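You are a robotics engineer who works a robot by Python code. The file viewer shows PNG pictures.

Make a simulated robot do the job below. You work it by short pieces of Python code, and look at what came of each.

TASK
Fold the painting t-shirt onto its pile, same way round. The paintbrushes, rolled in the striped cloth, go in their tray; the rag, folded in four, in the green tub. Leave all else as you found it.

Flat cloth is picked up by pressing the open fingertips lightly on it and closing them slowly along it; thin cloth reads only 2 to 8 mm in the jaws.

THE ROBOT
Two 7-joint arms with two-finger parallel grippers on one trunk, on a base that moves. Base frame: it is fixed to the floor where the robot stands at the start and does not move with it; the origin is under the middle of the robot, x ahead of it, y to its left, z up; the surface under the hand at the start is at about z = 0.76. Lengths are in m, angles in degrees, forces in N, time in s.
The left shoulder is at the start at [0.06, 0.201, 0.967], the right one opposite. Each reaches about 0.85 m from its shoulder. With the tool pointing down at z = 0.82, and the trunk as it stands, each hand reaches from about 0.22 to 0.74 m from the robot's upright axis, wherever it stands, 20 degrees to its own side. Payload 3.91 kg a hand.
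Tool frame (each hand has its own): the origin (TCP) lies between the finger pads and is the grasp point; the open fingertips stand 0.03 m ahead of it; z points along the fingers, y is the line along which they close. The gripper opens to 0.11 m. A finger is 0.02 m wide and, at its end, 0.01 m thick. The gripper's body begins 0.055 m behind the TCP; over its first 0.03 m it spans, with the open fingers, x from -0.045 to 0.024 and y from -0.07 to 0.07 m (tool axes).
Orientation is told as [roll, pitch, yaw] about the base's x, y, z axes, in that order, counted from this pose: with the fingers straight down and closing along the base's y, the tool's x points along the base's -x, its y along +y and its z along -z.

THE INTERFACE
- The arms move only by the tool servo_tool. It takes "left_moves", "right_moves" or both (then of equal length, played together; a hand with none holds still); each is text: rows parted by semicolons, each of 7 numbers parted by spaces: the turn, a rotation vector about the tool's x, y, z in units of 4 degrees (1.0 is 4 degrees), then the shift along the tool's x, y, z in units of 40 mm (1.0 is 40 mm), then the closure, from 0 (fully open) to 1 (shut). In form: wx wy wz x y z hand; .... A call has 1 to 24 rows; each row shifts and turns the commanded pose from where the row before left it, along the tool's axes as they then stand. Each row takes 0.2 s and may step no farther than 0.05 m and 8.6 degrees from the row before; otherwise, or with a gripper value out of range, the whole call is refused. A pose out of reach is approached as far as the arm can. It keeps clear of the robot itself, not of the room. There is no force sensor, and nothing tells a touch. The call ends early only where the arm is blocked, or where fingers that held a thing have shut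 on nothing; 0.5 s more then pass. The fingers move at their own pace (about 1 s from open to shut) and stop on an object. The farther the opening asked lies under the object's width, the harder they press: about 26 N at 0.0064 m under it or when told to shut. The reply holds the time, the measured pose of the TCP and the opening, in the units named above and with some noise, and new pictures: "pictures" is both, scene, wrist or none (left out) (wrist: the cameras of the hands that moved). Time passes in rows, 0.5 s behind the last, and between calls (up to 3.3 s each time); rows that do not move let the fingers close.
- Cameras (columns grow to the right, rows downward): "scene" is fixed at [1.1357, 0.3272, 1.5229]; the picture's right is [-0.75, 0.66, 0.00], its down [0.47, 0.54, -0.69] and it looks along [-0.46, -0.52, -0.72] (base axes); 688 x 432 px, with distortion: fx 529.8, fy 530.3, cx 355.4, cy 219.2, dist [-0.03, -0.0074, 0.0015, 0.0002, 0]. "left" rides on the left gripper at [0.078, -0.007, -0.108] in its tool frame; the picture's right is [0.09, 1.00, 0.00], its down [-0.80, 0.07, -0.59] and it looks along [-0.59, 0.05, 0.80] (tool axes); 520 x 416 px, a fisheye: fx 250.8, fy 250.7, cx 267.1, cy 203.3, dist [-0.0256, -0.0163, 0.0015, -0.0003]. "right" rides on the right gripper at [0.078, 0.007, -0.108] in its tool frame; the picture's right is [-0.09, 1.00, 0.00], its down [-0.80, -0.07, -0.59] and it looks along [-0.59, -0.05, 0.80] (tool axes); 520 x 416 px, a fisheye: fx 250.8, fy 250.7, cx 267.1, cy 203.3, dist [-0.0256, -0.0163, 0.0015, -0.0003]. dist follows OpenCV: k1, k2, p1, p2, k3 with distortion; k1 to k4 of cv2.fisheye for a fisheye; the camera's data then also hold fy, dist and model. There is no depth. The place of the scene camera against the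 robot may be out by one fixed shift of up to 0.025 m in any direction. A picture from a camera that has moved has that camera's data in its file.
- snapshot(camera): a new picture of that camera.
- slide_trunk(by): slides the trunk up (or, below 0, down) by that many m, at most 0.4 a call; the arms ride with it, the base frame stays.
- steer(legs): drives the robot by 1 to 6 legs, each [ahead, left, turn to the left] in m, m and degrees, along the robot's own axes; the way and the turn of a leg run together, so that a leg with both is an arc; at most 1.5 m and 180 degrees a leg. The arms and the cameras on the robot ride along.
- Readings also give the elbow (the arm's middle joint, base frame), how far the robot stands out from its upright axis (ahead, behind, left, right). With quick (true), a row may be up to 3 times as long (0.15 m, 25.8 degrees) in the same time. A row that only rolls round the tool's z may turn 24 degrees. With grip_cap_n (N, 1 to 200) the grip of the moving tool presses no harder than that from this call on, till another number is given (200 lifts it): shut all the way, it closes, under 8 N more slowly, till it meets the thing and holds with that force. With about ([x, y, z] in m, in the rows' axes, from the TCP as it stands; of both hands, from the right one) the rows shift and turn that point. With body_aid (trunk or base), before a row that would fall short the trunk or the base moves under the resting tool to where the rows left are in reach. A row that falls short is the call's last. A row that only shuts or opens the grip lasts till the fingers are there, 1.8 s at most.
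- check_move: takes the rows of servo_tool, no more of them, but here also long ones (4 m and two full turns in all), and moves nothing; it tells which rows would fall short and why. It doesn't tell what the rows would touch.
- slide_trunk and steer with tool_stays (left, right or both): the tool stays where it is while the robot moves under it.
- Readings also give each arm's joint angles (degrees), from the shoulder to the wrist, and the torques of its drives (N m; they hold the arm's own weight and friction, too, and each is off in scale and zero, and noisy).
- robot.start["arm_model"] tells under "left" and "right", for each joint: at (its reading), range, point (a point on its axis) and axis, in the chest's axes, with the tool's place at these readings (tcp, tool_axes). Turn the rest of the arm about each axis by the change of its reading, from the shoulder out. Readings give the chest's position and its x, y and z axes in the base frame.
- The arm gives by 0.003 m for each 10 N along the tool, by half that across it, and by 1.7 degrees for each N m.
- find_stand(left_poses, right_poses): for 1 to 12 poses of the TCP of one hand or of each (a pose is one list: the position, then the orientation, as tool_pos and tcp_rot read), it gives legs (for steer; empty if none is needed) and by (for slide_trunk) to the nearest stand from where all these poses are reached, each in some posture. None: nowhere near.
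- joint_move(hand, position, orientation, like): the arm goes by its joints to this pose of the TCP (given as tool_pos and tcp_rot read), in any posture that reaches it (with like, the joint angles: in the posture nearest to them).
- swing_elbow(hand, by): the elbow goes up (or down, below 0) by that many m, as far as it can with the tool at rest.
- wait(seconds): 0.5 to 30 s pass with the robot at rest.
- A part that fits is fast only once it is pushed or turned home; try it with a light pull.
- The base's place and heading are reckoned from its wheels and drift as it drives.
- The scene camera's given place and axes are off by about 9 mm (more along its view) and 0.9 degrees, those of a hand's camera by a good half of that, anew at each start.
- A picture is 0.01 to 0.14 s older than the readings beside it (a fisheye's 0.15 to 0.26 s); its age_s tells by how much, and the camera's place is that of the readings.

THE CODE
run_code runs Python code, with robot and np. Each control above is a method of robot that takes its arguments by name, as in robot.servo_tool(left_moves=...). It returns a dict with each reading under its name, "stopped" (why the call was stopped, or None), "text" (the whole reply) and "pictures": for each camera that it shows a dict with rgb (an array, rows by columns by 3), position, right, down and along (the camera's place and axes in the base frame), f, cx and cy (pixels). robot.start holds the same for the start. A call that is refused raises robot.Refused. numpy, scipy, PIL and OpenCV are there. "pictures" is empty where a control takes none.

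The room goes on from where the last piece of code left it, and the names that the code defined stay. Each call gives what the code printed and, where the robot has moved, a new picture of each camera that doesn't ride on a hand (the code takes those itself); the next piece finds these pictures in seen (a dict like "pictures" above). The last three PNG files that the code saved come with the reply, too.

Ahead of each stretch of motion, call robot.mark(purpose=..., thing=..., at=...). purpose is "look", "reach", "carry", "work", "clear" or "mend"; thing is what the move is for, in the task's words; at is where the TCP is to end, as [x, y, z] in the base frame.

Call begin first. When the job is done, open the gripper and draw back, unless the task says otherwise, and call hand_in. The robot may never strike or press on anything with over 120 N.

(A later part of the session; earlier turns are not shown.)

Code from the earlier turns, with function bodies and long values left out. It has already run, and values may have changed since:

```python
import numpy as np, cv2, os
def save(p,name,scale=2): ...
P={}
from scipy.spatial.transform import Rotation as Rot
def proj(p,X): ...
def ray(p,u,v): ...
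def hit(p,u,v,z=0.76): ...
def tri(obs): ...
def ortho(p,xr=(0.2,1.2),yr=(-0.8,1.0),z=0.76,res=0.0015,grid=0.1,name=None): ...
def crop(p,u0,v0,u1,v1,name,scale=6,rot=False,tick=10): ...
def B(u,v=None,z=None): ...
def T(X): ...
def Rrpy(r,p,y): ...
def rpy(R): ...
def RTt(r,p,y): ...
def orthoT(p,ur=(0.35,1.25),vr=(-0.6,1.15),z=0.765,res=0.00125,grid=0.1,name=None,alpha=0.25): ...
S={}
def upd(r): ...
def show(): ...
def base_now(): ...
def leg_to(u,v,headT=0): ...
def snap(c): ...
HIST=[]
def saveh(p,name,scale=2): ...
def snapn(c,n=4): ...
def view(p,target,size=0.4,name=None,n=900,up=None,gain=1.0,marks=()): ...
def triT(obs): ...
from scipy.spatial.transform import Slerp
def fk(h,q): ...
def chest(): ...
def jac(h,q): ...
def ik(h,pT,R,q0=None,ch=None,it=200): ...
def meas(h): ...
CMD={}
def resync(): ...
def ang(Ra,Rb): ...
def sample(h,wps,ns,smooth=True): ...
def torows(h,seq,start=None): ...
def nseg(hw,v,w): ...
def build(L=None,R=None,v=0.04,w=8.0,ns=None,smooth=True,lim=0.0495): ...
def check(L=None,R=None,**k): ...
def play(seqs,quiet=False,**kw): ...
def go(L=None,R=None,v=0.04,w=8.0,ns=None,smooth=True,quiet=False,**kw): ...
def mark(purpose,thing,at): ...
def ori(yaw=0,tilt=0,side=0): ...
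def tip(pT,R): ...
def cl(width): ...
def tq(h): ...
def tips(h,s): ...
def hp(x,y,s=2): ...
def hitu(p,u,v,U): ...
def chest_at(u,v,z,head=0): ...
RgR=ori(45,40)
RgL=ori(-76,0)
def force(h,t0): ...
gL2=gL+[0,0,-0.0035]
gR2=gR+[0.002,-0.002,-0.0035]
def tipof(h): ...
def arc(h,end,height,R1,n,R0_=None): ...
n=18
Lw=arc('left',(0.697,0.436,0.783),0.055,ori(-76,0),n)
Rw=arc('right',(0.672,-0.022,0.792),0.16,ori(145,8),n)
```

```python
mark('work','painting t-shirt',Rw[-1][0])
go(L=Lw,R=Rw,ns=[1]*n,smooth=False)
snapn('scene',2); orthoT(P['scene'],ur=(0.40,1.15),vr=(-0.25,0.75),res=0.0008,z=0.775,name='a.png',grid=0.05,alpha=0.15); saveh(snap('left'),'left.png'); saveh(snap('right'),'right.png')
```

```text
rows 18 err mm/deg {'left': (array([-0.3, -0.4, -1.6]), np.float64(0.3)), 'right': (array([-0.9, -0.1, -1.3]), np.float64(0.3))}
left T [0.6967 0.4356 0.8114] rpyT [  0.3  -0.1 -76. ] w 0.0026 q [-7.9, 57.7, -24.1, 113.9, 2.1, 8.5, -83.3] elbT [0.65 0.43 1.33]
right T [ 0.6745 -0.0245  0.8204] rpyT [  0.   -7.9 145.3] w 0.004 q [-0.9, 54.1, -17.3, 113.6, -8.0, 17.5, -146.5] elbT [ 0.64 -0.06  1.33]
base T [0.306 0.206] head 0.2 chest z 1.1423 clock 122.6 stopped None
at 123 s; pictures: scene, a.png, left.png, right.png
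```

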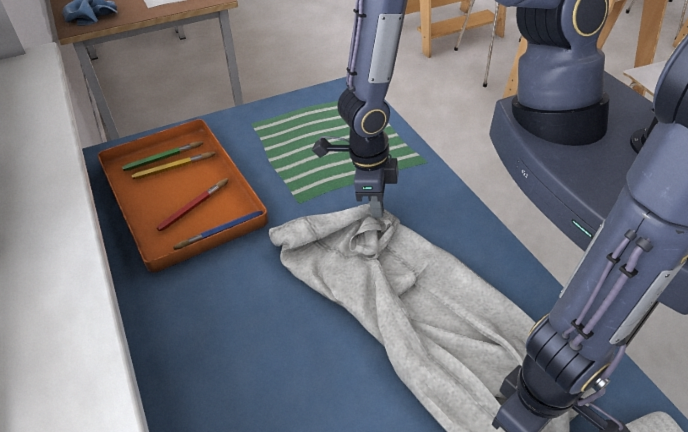

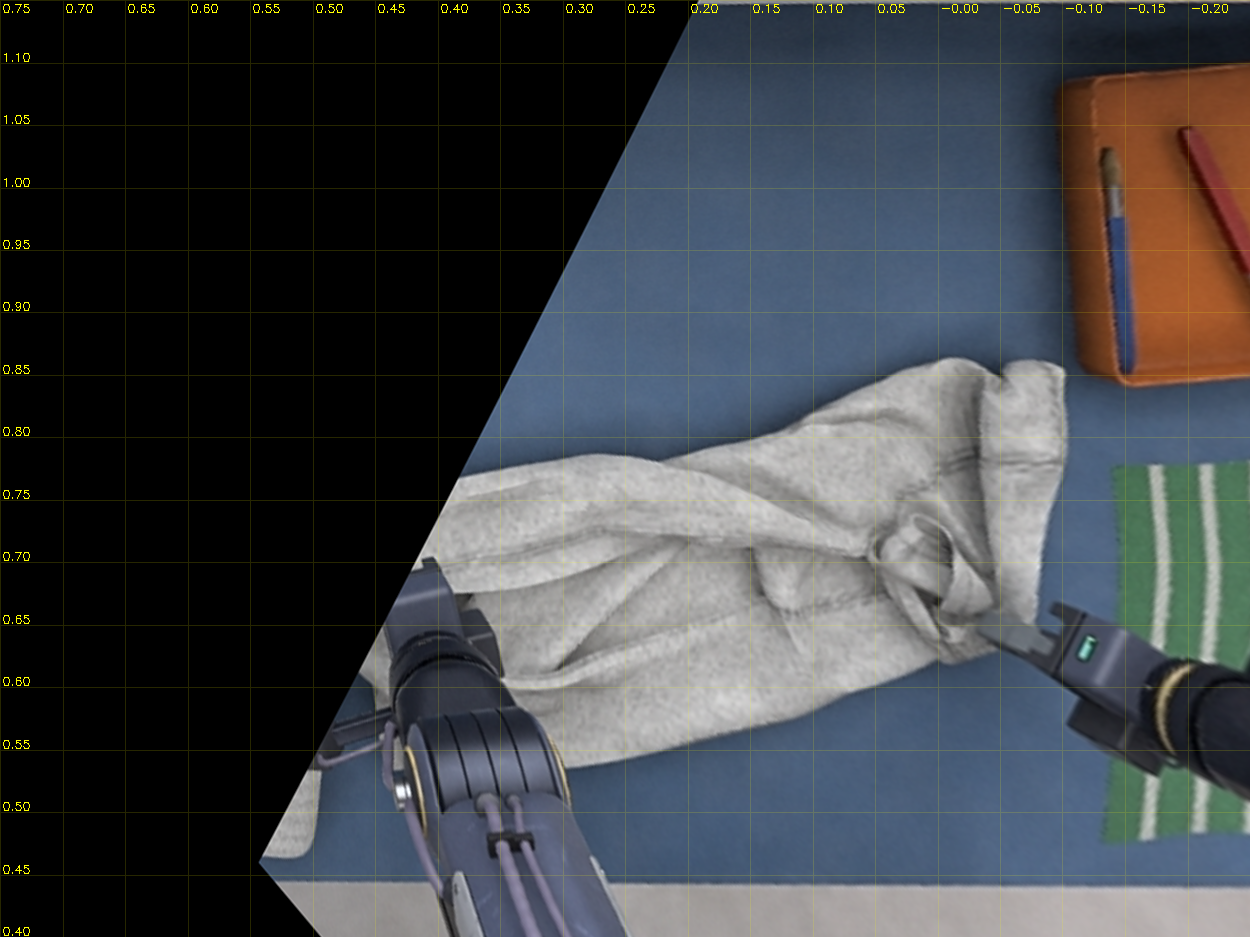

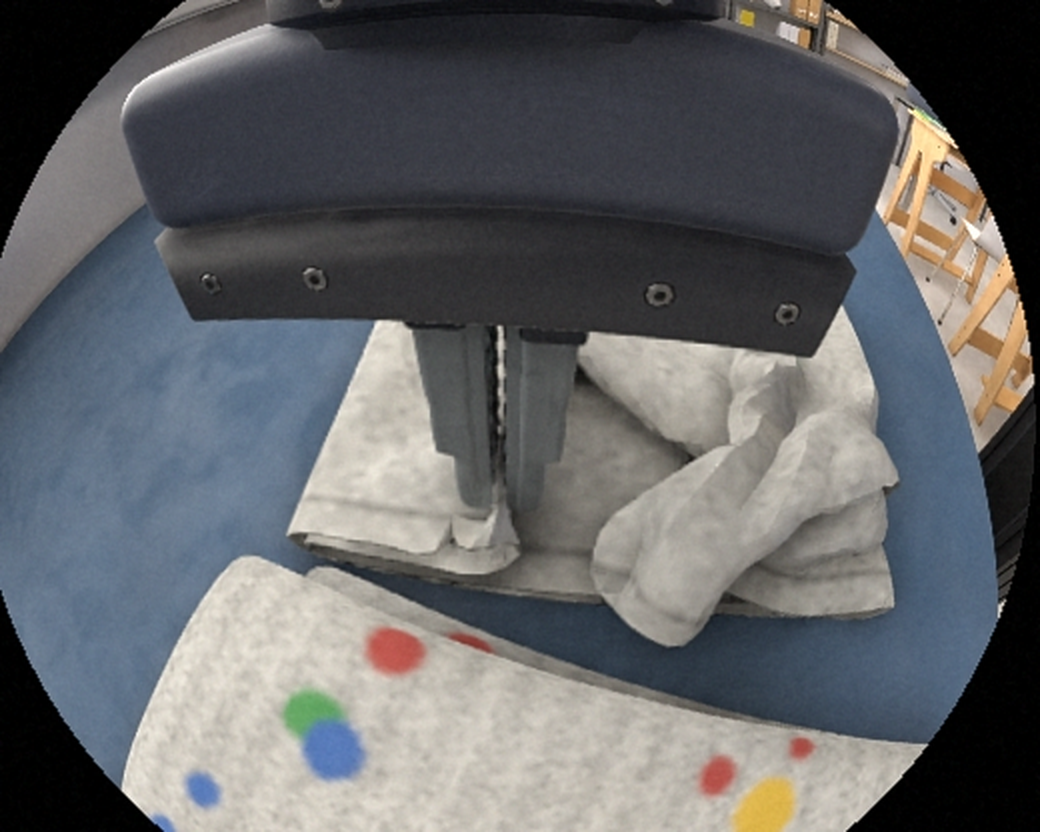

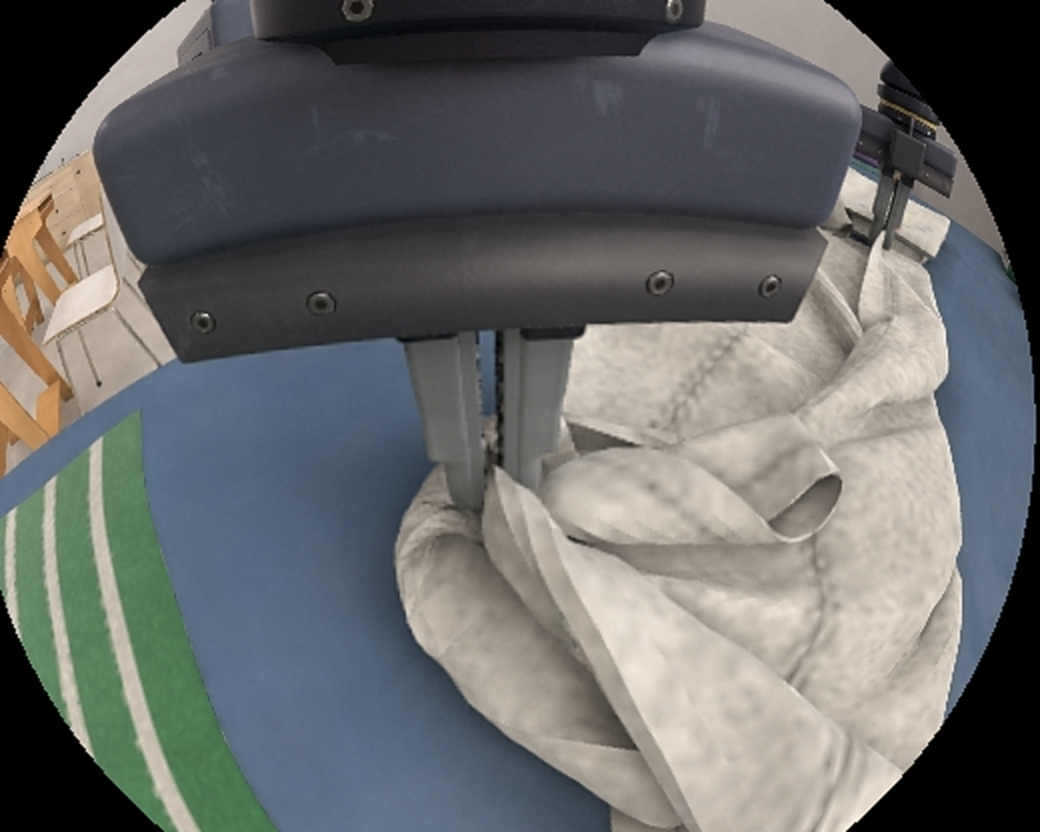

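```python
pl,Rl_=CMD['left']; pr,Rr_=CMD['right']
Lw=[(pl+[-0.008,0,0],None,cl(0.03)),(pl+[-0.02,0,0.05],None,cl(0.035)),((0.71,0.44,0.99),ori(-78,10),cl(0.05))]
Rw=[(None,None,cl(0.028)),(pr+[0,0,0.055],ori(138,8),cl(0.032)),((0.66,0.02,1.0),ori(100,10),cl(0.05))]
r=check(L=Lw,R=Rw,v=0.035,w=8,ns=[3,None,None])
if 'every row' in r['text']:
    mark('clear','painting t-shirt',Lw[-1][0])
    go(L=Lw,R=Rw,v=0.035,w=8,ns=[3,None,None])
    for c in P: snapn(c,3)
    for c,n in zip(['scene','left','right'],'abc'): orthoT(P[c],ur=(0.44,0.96),vr=(-0.18,0.6),res=0.0006,z=0.775,name=n+'.png',grid=0.05,alpha=0.15)
```

```text
rows [3, 2, 5] | every row is in reach
rows 10 err mm/deg {'left': (array([-1.6, -0.2, -1.4]), np.float64(0.4)), 'right': (array([-1.1, -0.4, -1.7]), np.float64(0.1))}
left T [0.7084 0.4398 0.9886] rpyT [  0.4 -10.1 -78.2] w 0.0501 q [-12.5, 26.0, -25.3, 115.8, 2.1, 36.0, -90.4] elbT [0.51 0.48 1.44]
right T [0.6589 0.0196 0.9983] rpyT [  0.1  -9.9 100. ] w 0.0506 q [-28.9, 24.2, -33.1, 123.6, 4.3, 37.1, -105.2] elbT [ 0.48 -0.04  1.46]
base T [0.306 0.206] head 0.2 chest z 1.1419 clock 126.2 stopped None
at 126 s; pictures: scene, a.png, b.png, c.png
```

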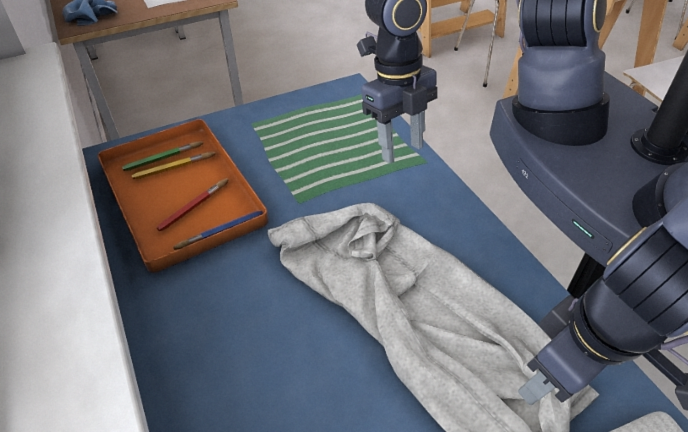

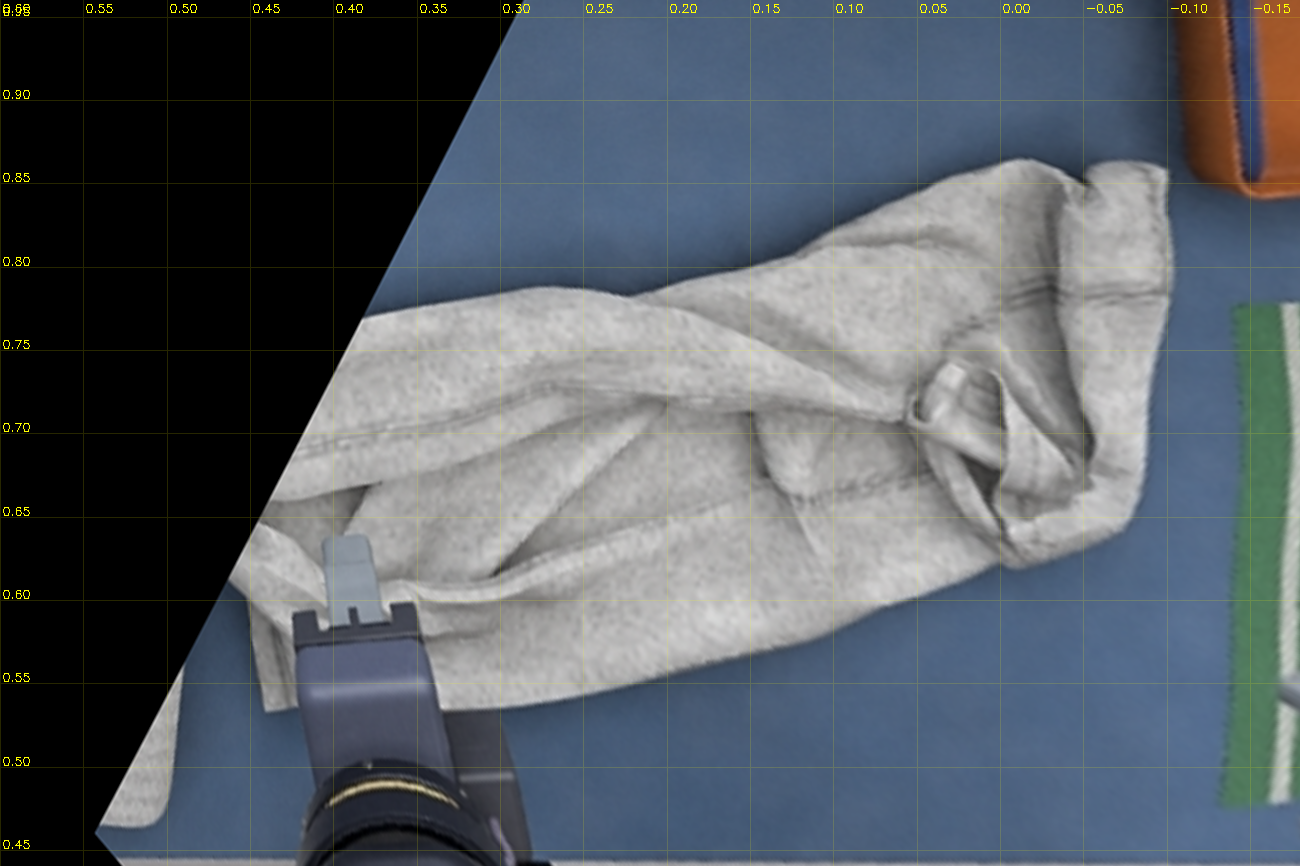

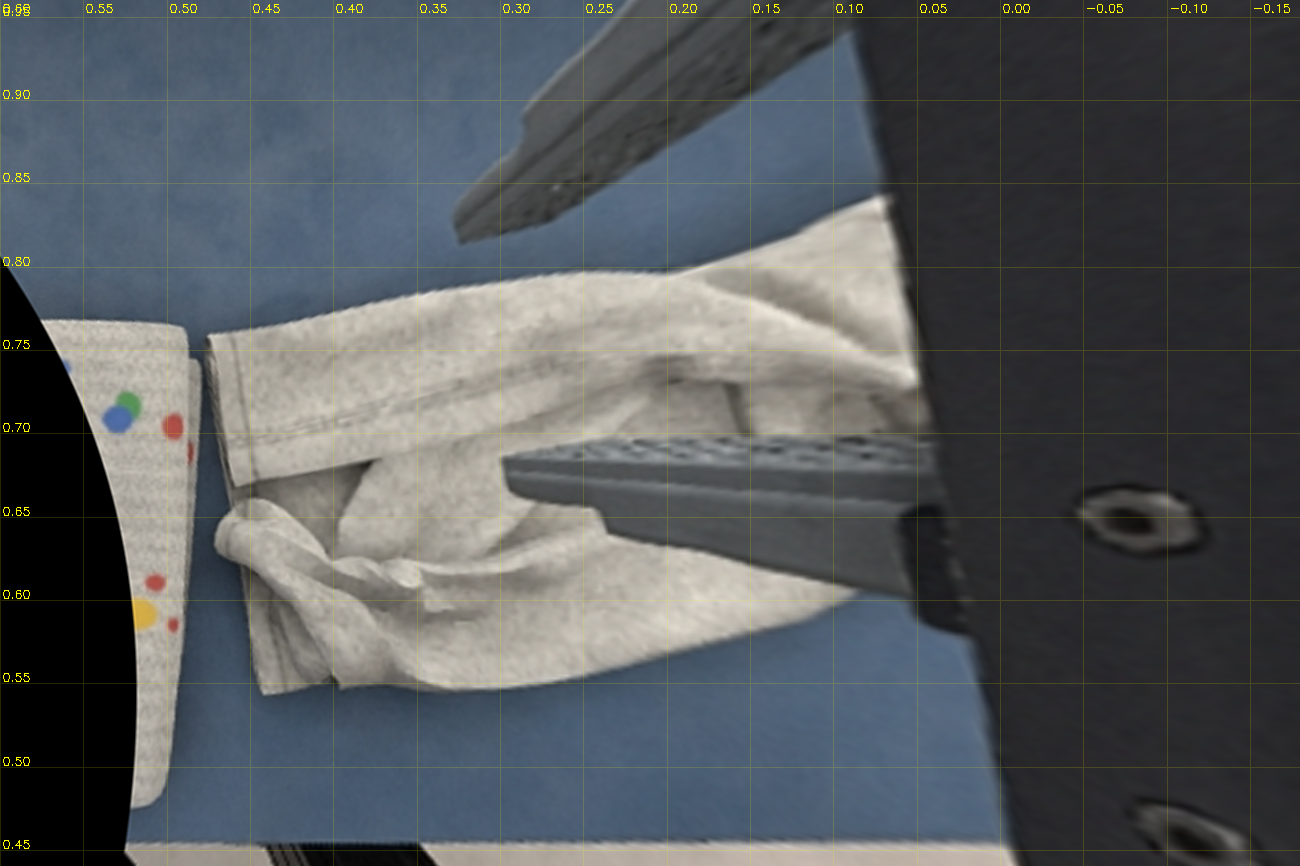

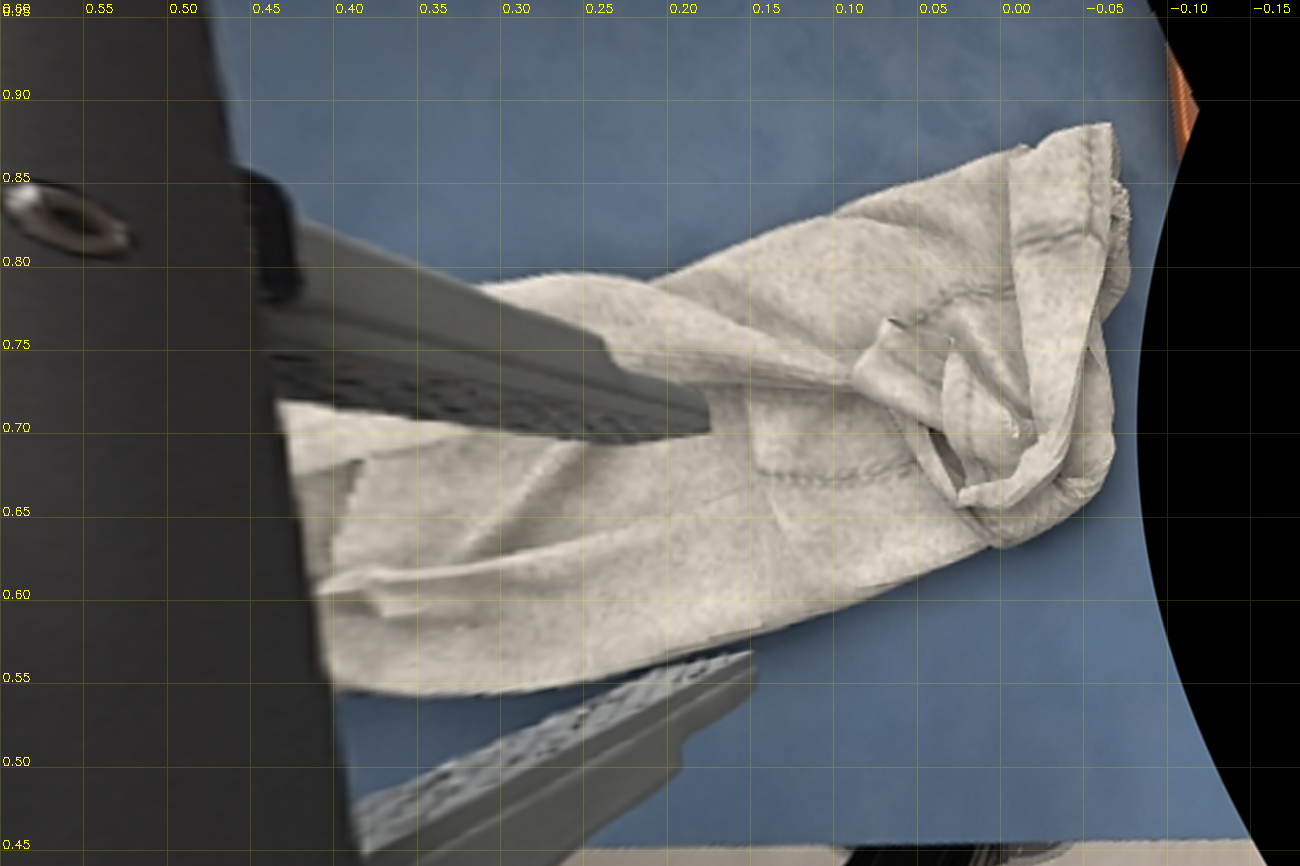

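```python
VR=view(P['right'],(0.72,0.0,0.79),0.24,'a.png',up=(0,1,0),n=900,gain=1.4)
VS=view(P['scene'],(0.72,0.0,0.79),0.24,'b.png',up=(0,0,1),n=900,gain=1.6)
VL=view(P['left'],(0.61,0.42,0.78),0.2,'c.png',up=(0,-1,0),n=900,gain=1.4)
```

```text
at 126 s; pictures: a.png, b.png, c.png
```

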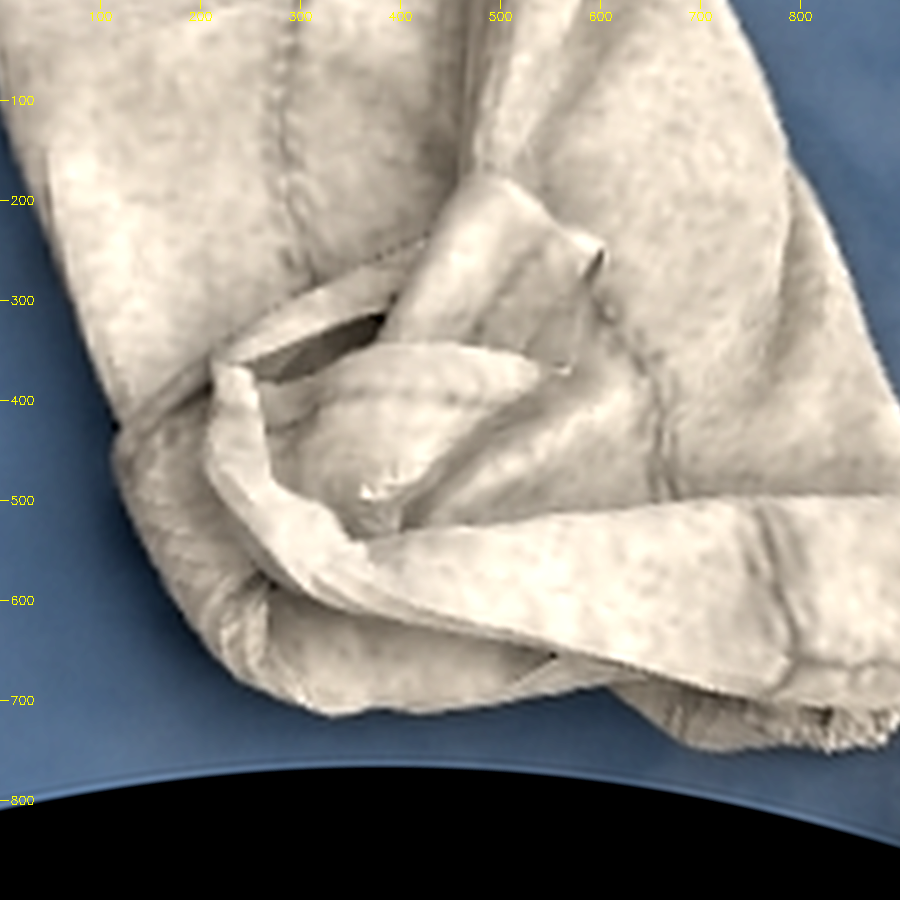

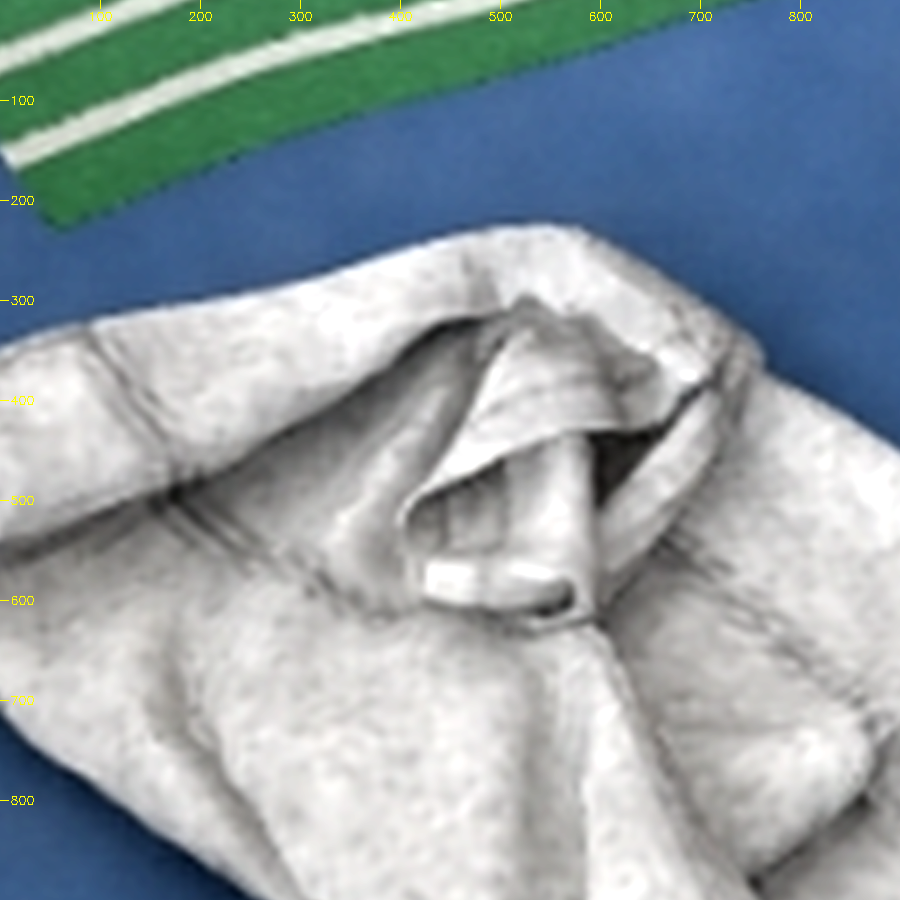

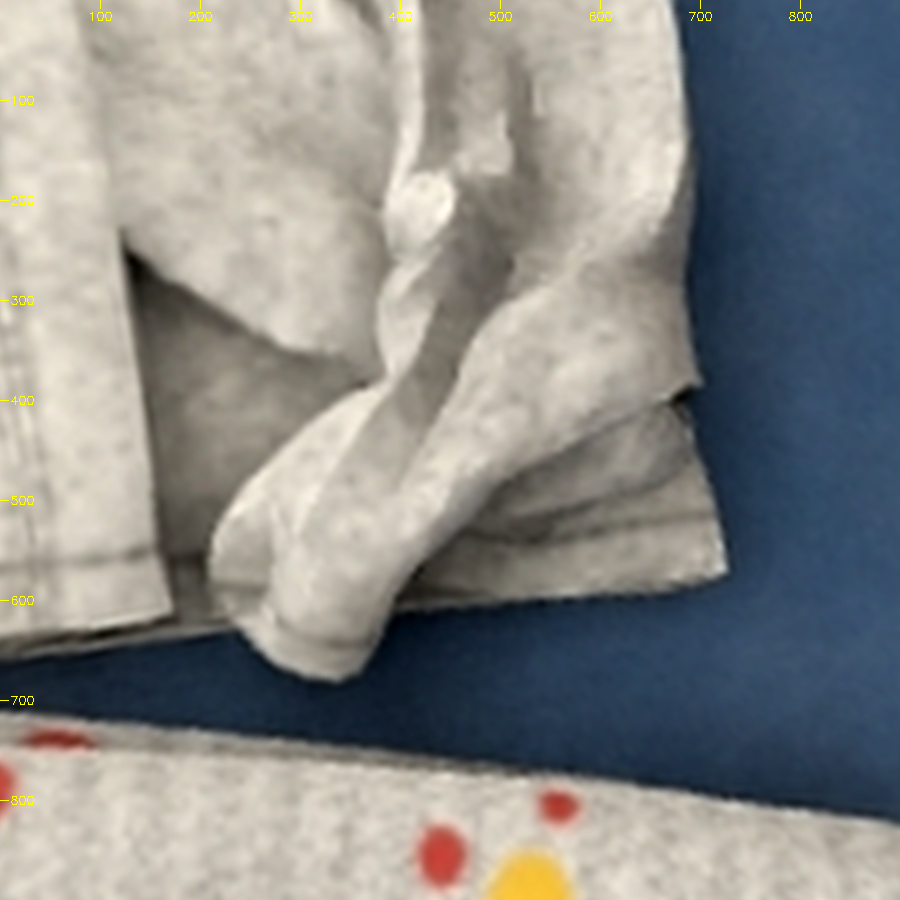

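```python
for n_,a,b in [('cuff corner',(602,250),(425,575)),('armpit',(490,172),(595,622)),('cuff bend',(570,372),(400,520)),('tip',(232,368),(695,372)),('seam',(668,497),(170,500))]:
    print(n_,triT([(VR,*a),(VS,*b)]))
# near hem corner from two left-hand pictures
old=[p for c,p in HIST if c=='left']
pA=[p for p in old if abs(T(p['position'])[2]-0.92)<0.01][-1]; print(T(pA['position']))
print('hem tip',triT([(pA,*hp(675,643)),(VL,335,680)]))
print('hem side',triT([(pA,*hp(594,560)),(VL,210,555)]))
print('pleat',triT([(pA,*hp(899,482)),(VL,703,385)]))
print('fold corner',triT([(pA,*hp(893,607)),(VL,727,573)]))
print('far fold corner',triT([(pA,*hp(288,535)),(P['left'],*proj(P['left'],B(0.759,0.476,0.775)))]))
```

```text
cuff corner (array([0.7553, 0.0517, 0.8117]), array([0.002, 0.002]))
armpit (array([0.7241, 0.0774, 0.8036]), array([0.0052, 0.0052]))
cuff bend (array([0.7486, 0.0219, 0.7991]), array([0.0027, 0.0027]))
tip (array([0.6591, 0.0163, 0.8059]), array([0.0035, 0.0035]))
seam (array([ 0.7876, -0.0139,  0.788 ]), array([0.0074, 0.0074]))
[0.67080791 0.50910981 0.9191    ]
hem tip (array([0.6375, 0.4751, 0.7964]), array([0.0009, 0.0009]))
hem side (array([0.6612, 0.4419, 0.7592]), array([0.0012, 0.0012]))
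pleat (array([0.5579, 0.4053, 0.7984]), array([0.0018, 0.0018]))
fold corner (array([0.5425, 0.4411, 0.7725]), array([0.001, 0.001]))
far fold corner (array([0.7586, 0.4759, 0.7766]), array([0.0004, 0.0004]))
at 126 s; pictures: none, as the robot has not moved
```

```python
RaL=ori(-100,0); RaR=ori(10,0)
Lw=[(tip((0.645,0.458,0.86),RaL),RaL,cl(0.046)),(tip((0.638,0.460,0.78),RaL),RaL)]
Rw=[(tip((0.745,0.04,0.87),ori(20,0)),ori(20,0),cl(0.055)),(tip((0.748,0.042,0.796),RaR),RaR)]
r=check(L=Lw,R=Rw,v=0.025,w=8)
if 'every row' in r['text']:
    mark('reach','painting t-shirt',Rw[-1][0])
    go(L=Lw,R=Rw,v=0.025,w=8)
    saveh(snap('left'),'left.png'); saveh(snap('right'),'right.png')
```

```text
rows [11, 4] | every row is in reach
rows 15 err mm/deg {'left': (array([-0.3, -0.6, -1.6]), np.float64(0.6)), 'right': (array([-1.2, -0.1, -2.2]), np.float64(0.1))}
left T [0.6377 0.4594 0.8084] rpyT [  0.5  -0.  -99.7] w 0.047 q [-2.3, 55.5, -24.3, 124.2, -12.6, -1.9, -98.3] elbT [0.64 0.46 1.33]
right T [0.7468 0.0419 0.8238] rpyT [ 0.1  0.  10. ] w 0.0534 q [-29.7, 68.0, -39.1, 103.9, 43.5, 24.0, -40.2] elbT [0.63 0.1  1.32]
base T [0.306 0.206] head 0.2 chest z 1.1424 clock 129.9 stopped None
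at 130 s; pictures: scene, left.png, right.png
```

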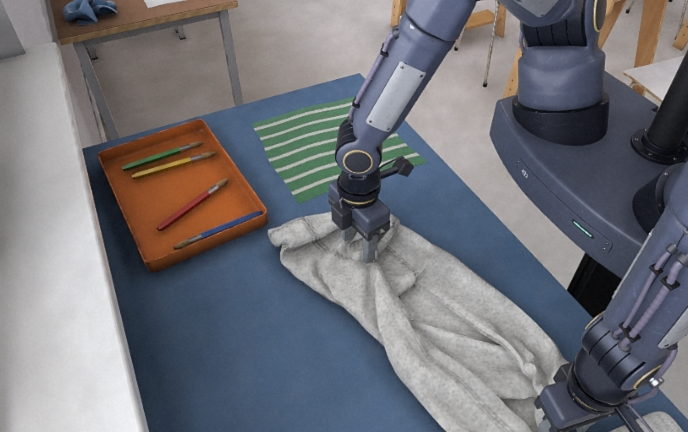

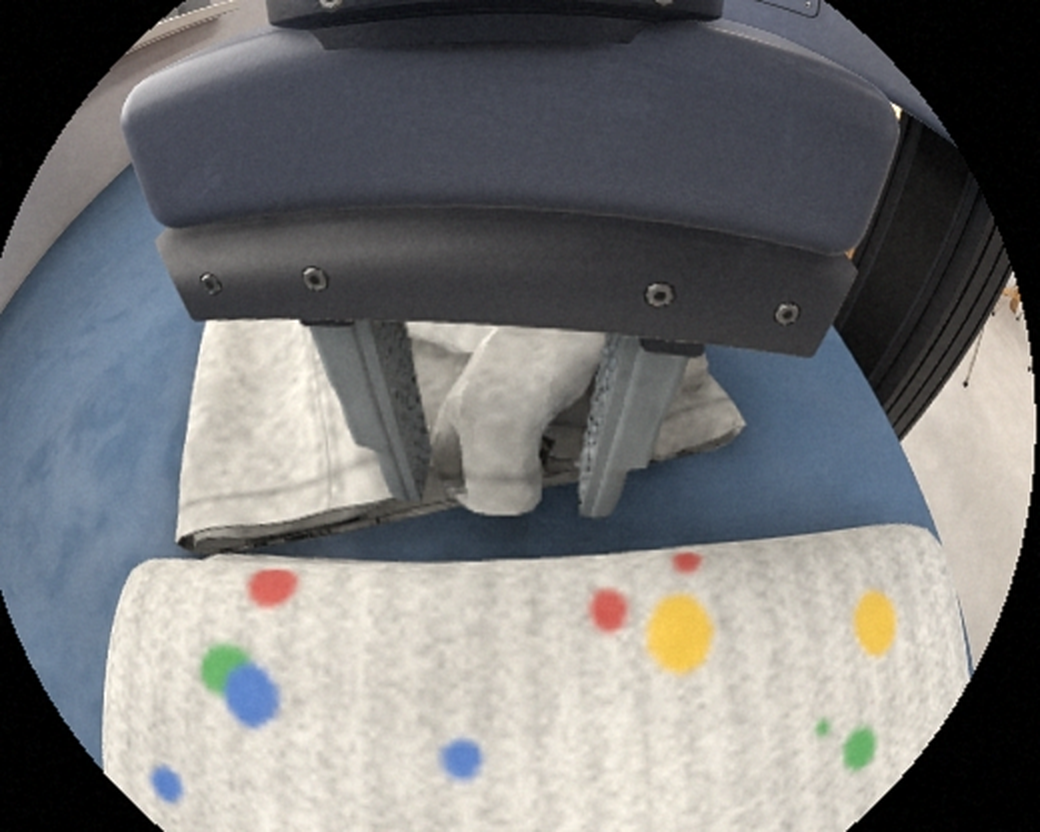

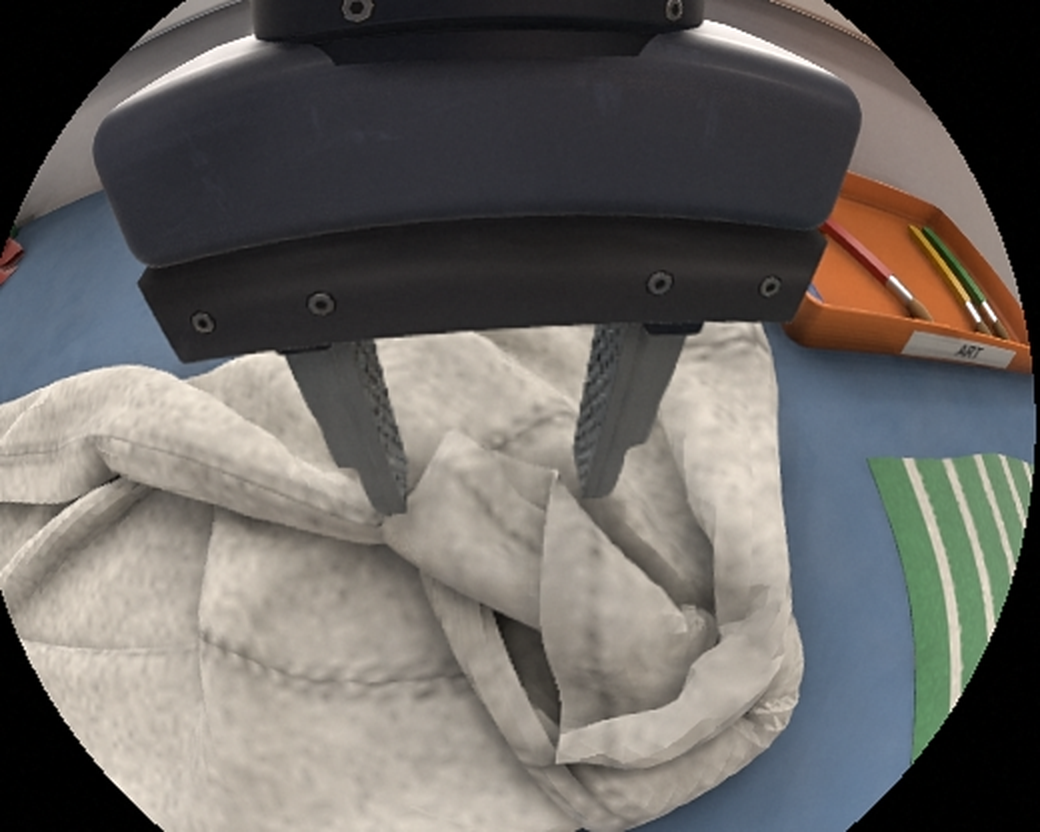

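```python
mark('work','painting t-shirt',(0.675,0.115,0.82))
go(L=[(CMD['left'][0]+[0.003,-0.004,0],None,cl(0.02)),(None,None,1.0)],R=[(None,None,cl(0.022)),(None,None,1.0)],ns=[2,1],quiet=True)
print(S['left_width'],S['right_width'])
Lw=[(tip((0.658,0.457,0.792),RaL),RaL),(tip((0.682,0.458,0.787),ori(-85,0)),ori(-85,0))]
Rw=[(tip((0.715,0.075,0.825),ori(15,6)),ori(15,6)),(tip((0.678,0.112,0.793),ori(20,12)),ori(20,12))]
go(L=Lw,R=Rw,ns=[4,4])
saveh(snap('left'),'left.png'); saveh(snap('right'),'right.png')
snapn('scene',2); orthoT(P['scene'],ur=(0.44,0.96),vr=(-0.18,0.6),res=0.0006,z=0.775,name='a.png',grid=0.05,alpha=0.15)
```

```text
0.0034 0.0
rows 8 err mm/deg {'left': (array([-0.2,  0. , -1.1]), np.float64(0.4)), 'right': (array([-0.9,  0.4, -1.9]), np.float64(0.0))}
left T [0.6818 0.458  0.8159] rpyT [  0.2   0.  -84.7] w 0.0034 q [-3.7, 54.9, -23.5, 116.4, -5.4, 7.2, -89.1] elbT [0.64 0.45 1.33]
right T [0.6713 0.1102 0.8204] rpyT [ -0. -12.  20.] w 0.0 q [-18.6, 61.3, -9.2, 123.6, 40.4, -15.5, -47.3] elbT [0.64 0.03 1.33]
base T [0.306 0.206] head 0.2 chest z 1.1424 clock 137.9 stopped None
at 138 s; pictures: scene, left.png, right.png, a.png
```

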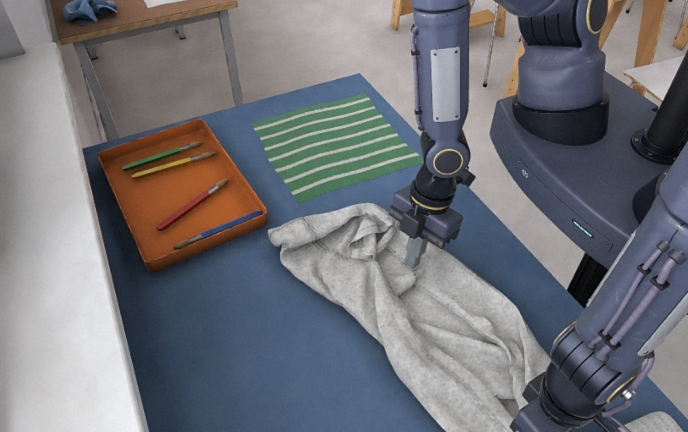

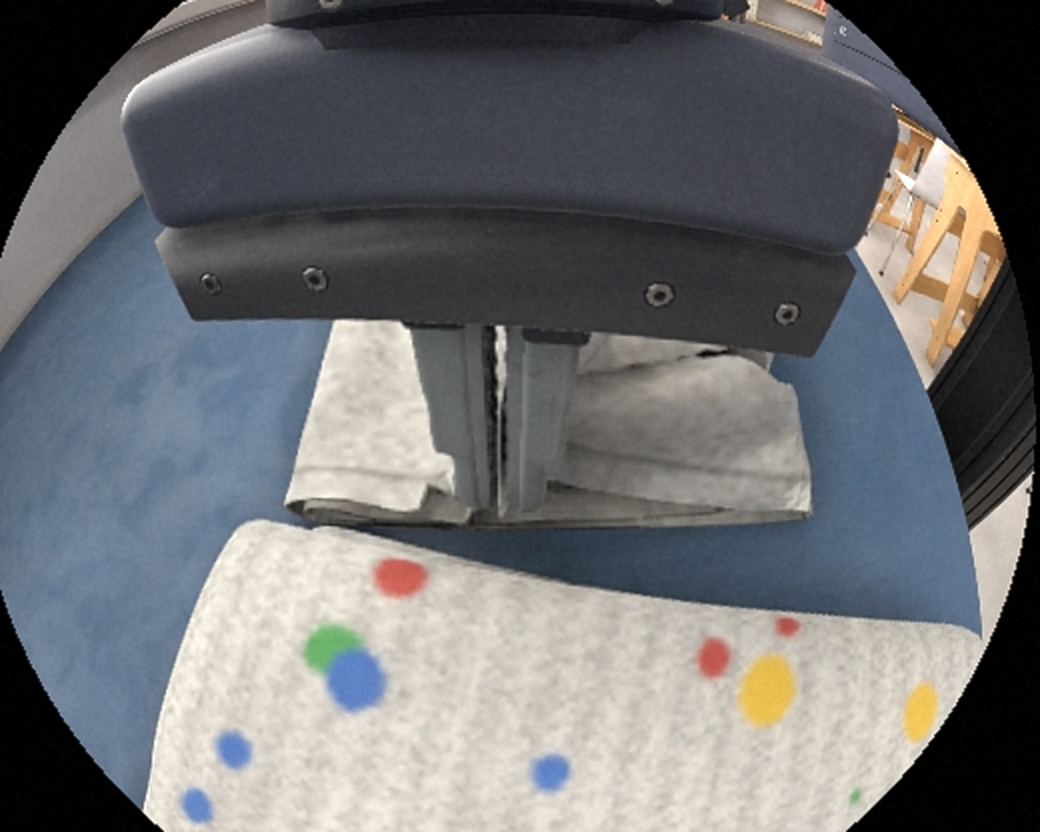

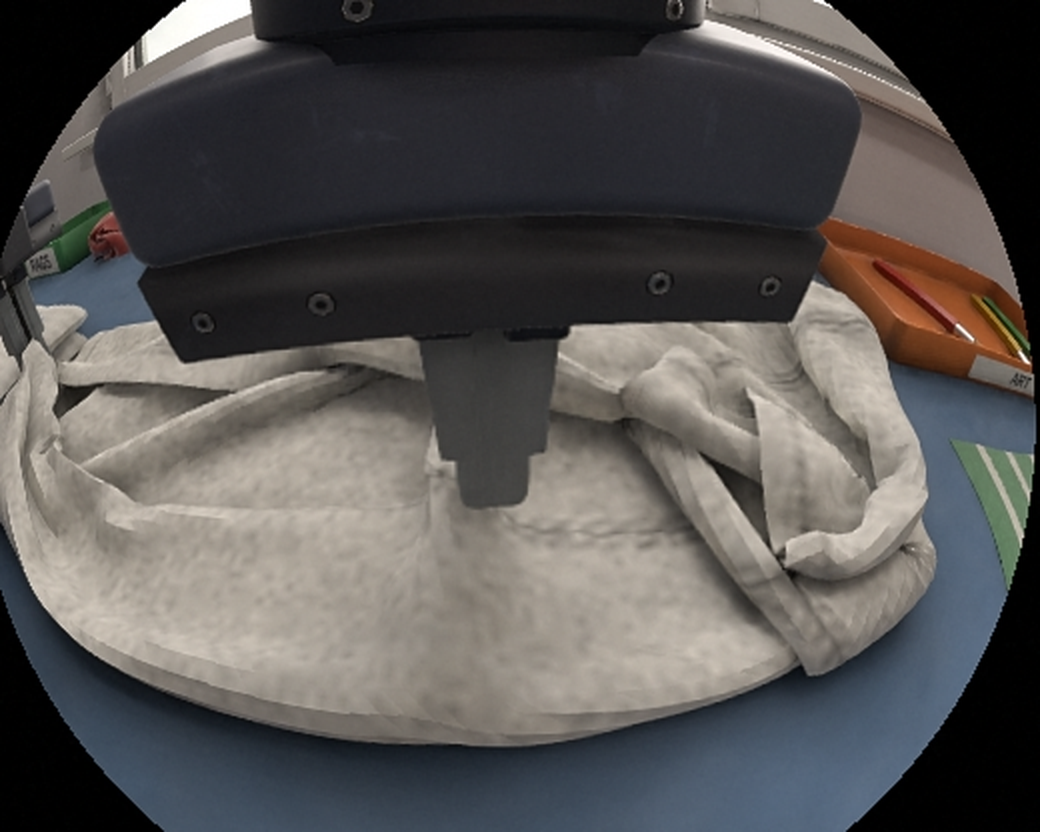

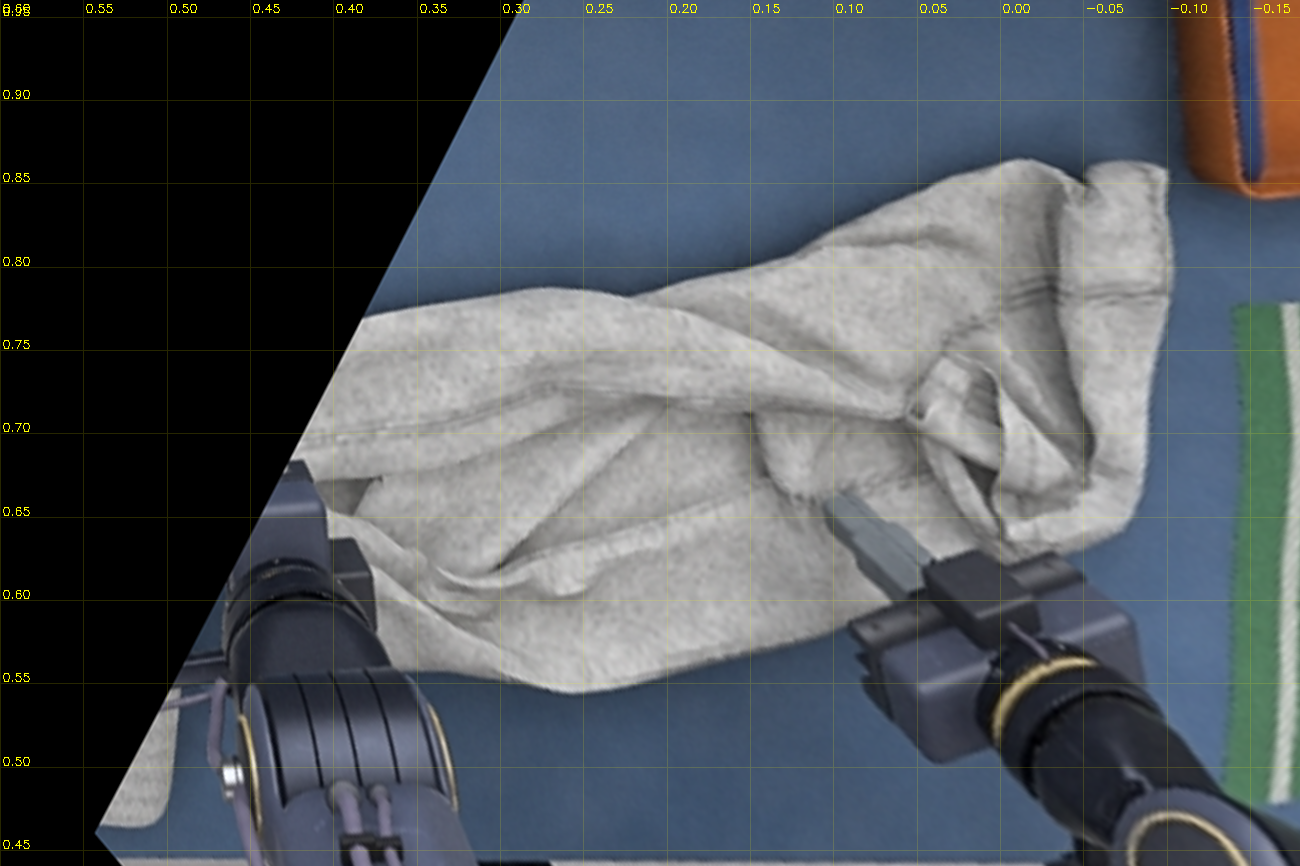

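```python
rs=[p for c,p in HIST if c=='right']
for p in rs[-4:]: print(np.round(T(p['position']),3))
pN,pG,pH=rs[-1],rs[-2],rs[-3]
print('cuff bend',triT([(pN,*hp(750,390)),(pG,*hp(555,472))]),triT([(pG,*hp(555,472)),(VR,570,372)]))
print('corner',triT([(pN,*hp(680,347)),(pG,*hp(452,430))]),triT([(pG,*hp(452,430)),(VR,602,250)]))
print('armpit',triT([(pN,*hp(622,412)),(pG,*hp(385,535))]),triT([(pG,*hp(385,535)),(VR,490,172)]))
print('tip',triT([(pN,*hp(787,565)),(pG,*hp(558,760))]),triT([(pG,*hp(558,760)),(VR,218,362)]))
```

```text
[ 0.746 -0.082  0.917]
[ 0.669 -0.075  1.092]
[0.669 0.035 0.932]
[0.576 0.083 0.91 ]
cuff bend (array([0.7553, 0.0245, 0.7888]), array([0.0015, 0.0015])) (array([0.7551, 0.025 , 0.7885]), array([0.0013, 0.0013]))
corner (array([0.7608, 0.0588, 0.8009]), array([0.0015, 0.0015])) (array([0.763 , 0.0593, 0.7969]), array([0.002, 0.002]))
armpit (array([0.7291, 0.0787, 0.7857]), array([0.0002, 0.0002])) (array([0.7294, 0.0795, 0.7906]), array([0.0027, 0.0027]))
tip (array([0.6637, 0.0202, 0.7912]), array([0.0003, 0.0003])) (array([0.6611, 0.0205, 0.7922]), array([0.0028, 0.0028]))
at 138 s; pictures: none, as the robot has not moved
```

```python
mark('mend','painting t-shirt',(0.75,0.055,0.813))
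pl=CMD['left'][0]
Lw=[(pl+[-0.012,0,-0.003],None,1.0),(None,None,cl(0.028)),(pl+[-0.005,0,0.05],None,cl(0.03)),(pl+[0.02,0,0.12],None,cl(0.045))]
Rw=[(tip((0.70,0.09,0.825),ori(16,6)),ori(16,6),cl(0.03)),(tip((0.745,0.058,0.825),RaR),RaR,cl(0.045)),(tip((0.752,0.055,0.783),RaR),RaR),(None,None,cl(0.02))]
go(L=Lw,R=Rw,ns=[2,3,3,3],quiet=True)
saveh(snap('right'),'right.png'); saveh(snap('left'),'left.png'); show()
```

```text
left T [0.7015 0.4579 0.936 ] rpyT [  0.   -0.2 -84.8] w 0.0451 q [-16.6, 36.1, -31.1, 116.9, -4.1, 27.9, -90.0] elbT [0.55 0.45 1.42]
right T [0.7508 0.0552 0.8111] rpyT [ 0.1  0.2 10.1] w 0.0179 q [-31.2, 71.3, -39.7, 101.8, 46.8, 25.1, -40.5] elbT [0.64 0.12 1.3 ]
base T [0.306 0.206] head 0.2 chest z 1.1412 clock 140.8 stopped None
at 141 s; pictures: scene, right.png, left.png
```

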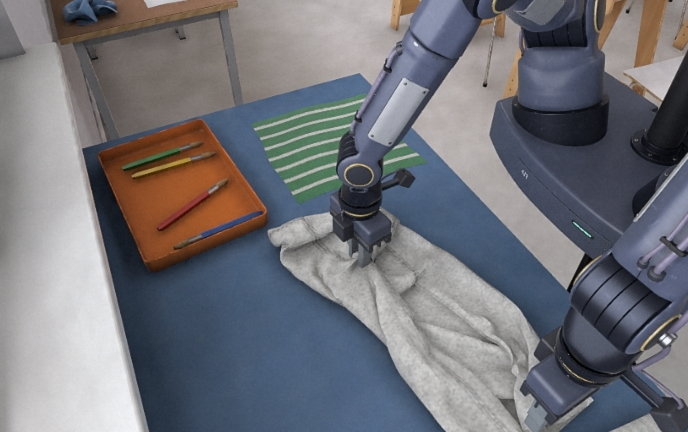

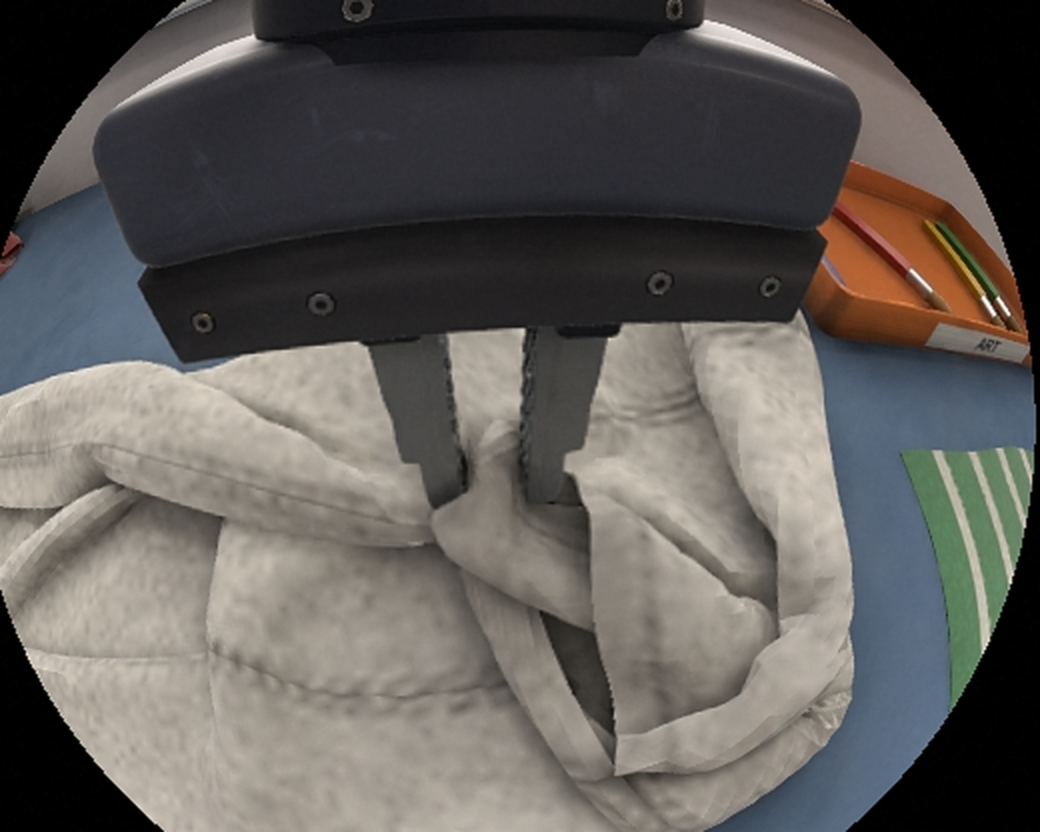

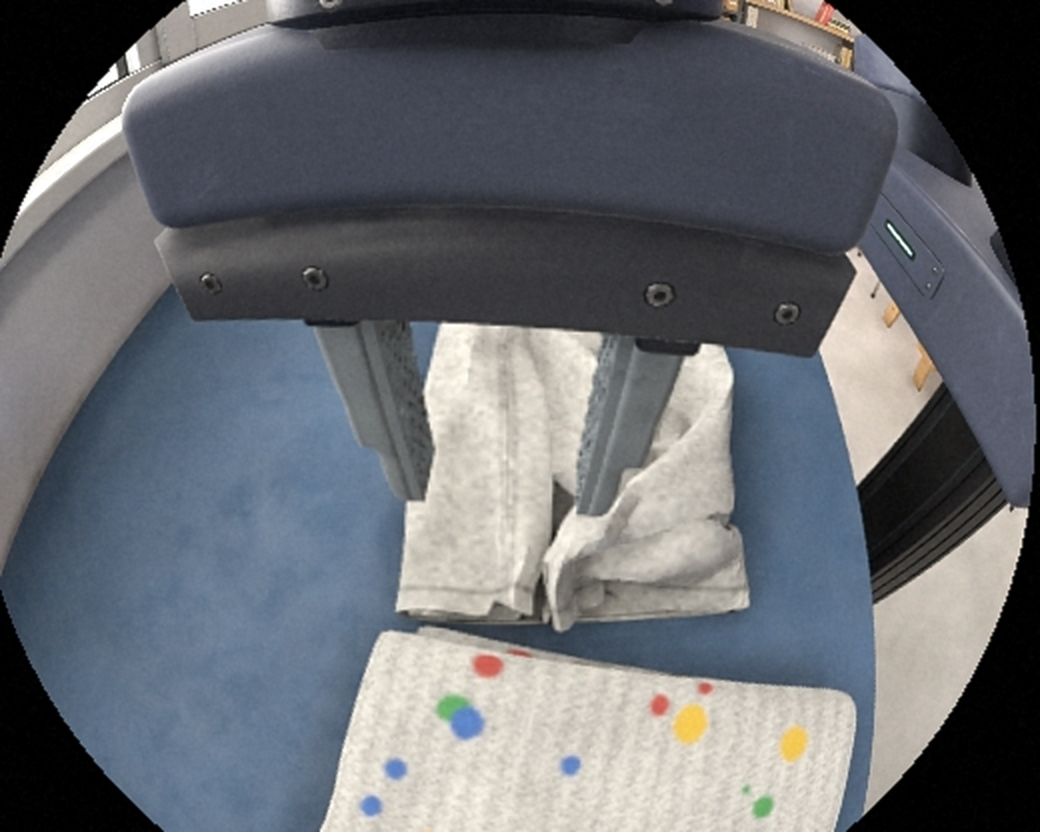

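```python
go(R=[(None,None,1.0)],ns=[1],quiet=True); print(S['right_width'])
if S['right_width']>0.0012:
    mark('work','painting t-shirt',(0.68,0.11,0.82))
    Rw=[(tip((0.72,0.08,0.808),ori(15,6)),ori(15,6)),(tip((0.682,0.112,0.785),ori(20,12)),ori(20,12))]
    go(R=Rw,ns=[3,4])
saveh(snap('right'),'right.png')
snapn('scene',2); orthoT(P['scene'],ur=(0.44,0.96),vr=(-0.18,0.6),res=0.0006,z=0.775,name='a.png',grid=0.05,alpha=0.15)
```

```text
0.005
rows 7 err mm/deg {'right': (array([-0.4, -0.6, -1.6]), np.float64(0.2))}
left T [0.7015 0.4574 0.9358] rpyT [  0.1  -0.1 -84.8] w 0.0451 q [-16.4, 36.3, -31.0, 116.9, -4.1, 27.6, -90.1] elbT [0.55 0.45 1.42]
right T [0.6757 0.1093 0.8127] rpyT [ -0.1 -12.2  20. ] w 0.005 q [-15.4, 62.4, -6.5, 122.4, 43.9, -17.5, -52.7] elbT [0.65 0.02 1.32]
base T [0.306 0.206] head 0.2 chest z 1.1422 clock 144.0 stopped None
at 144 s; pictures: scene, right.png, a.png
```

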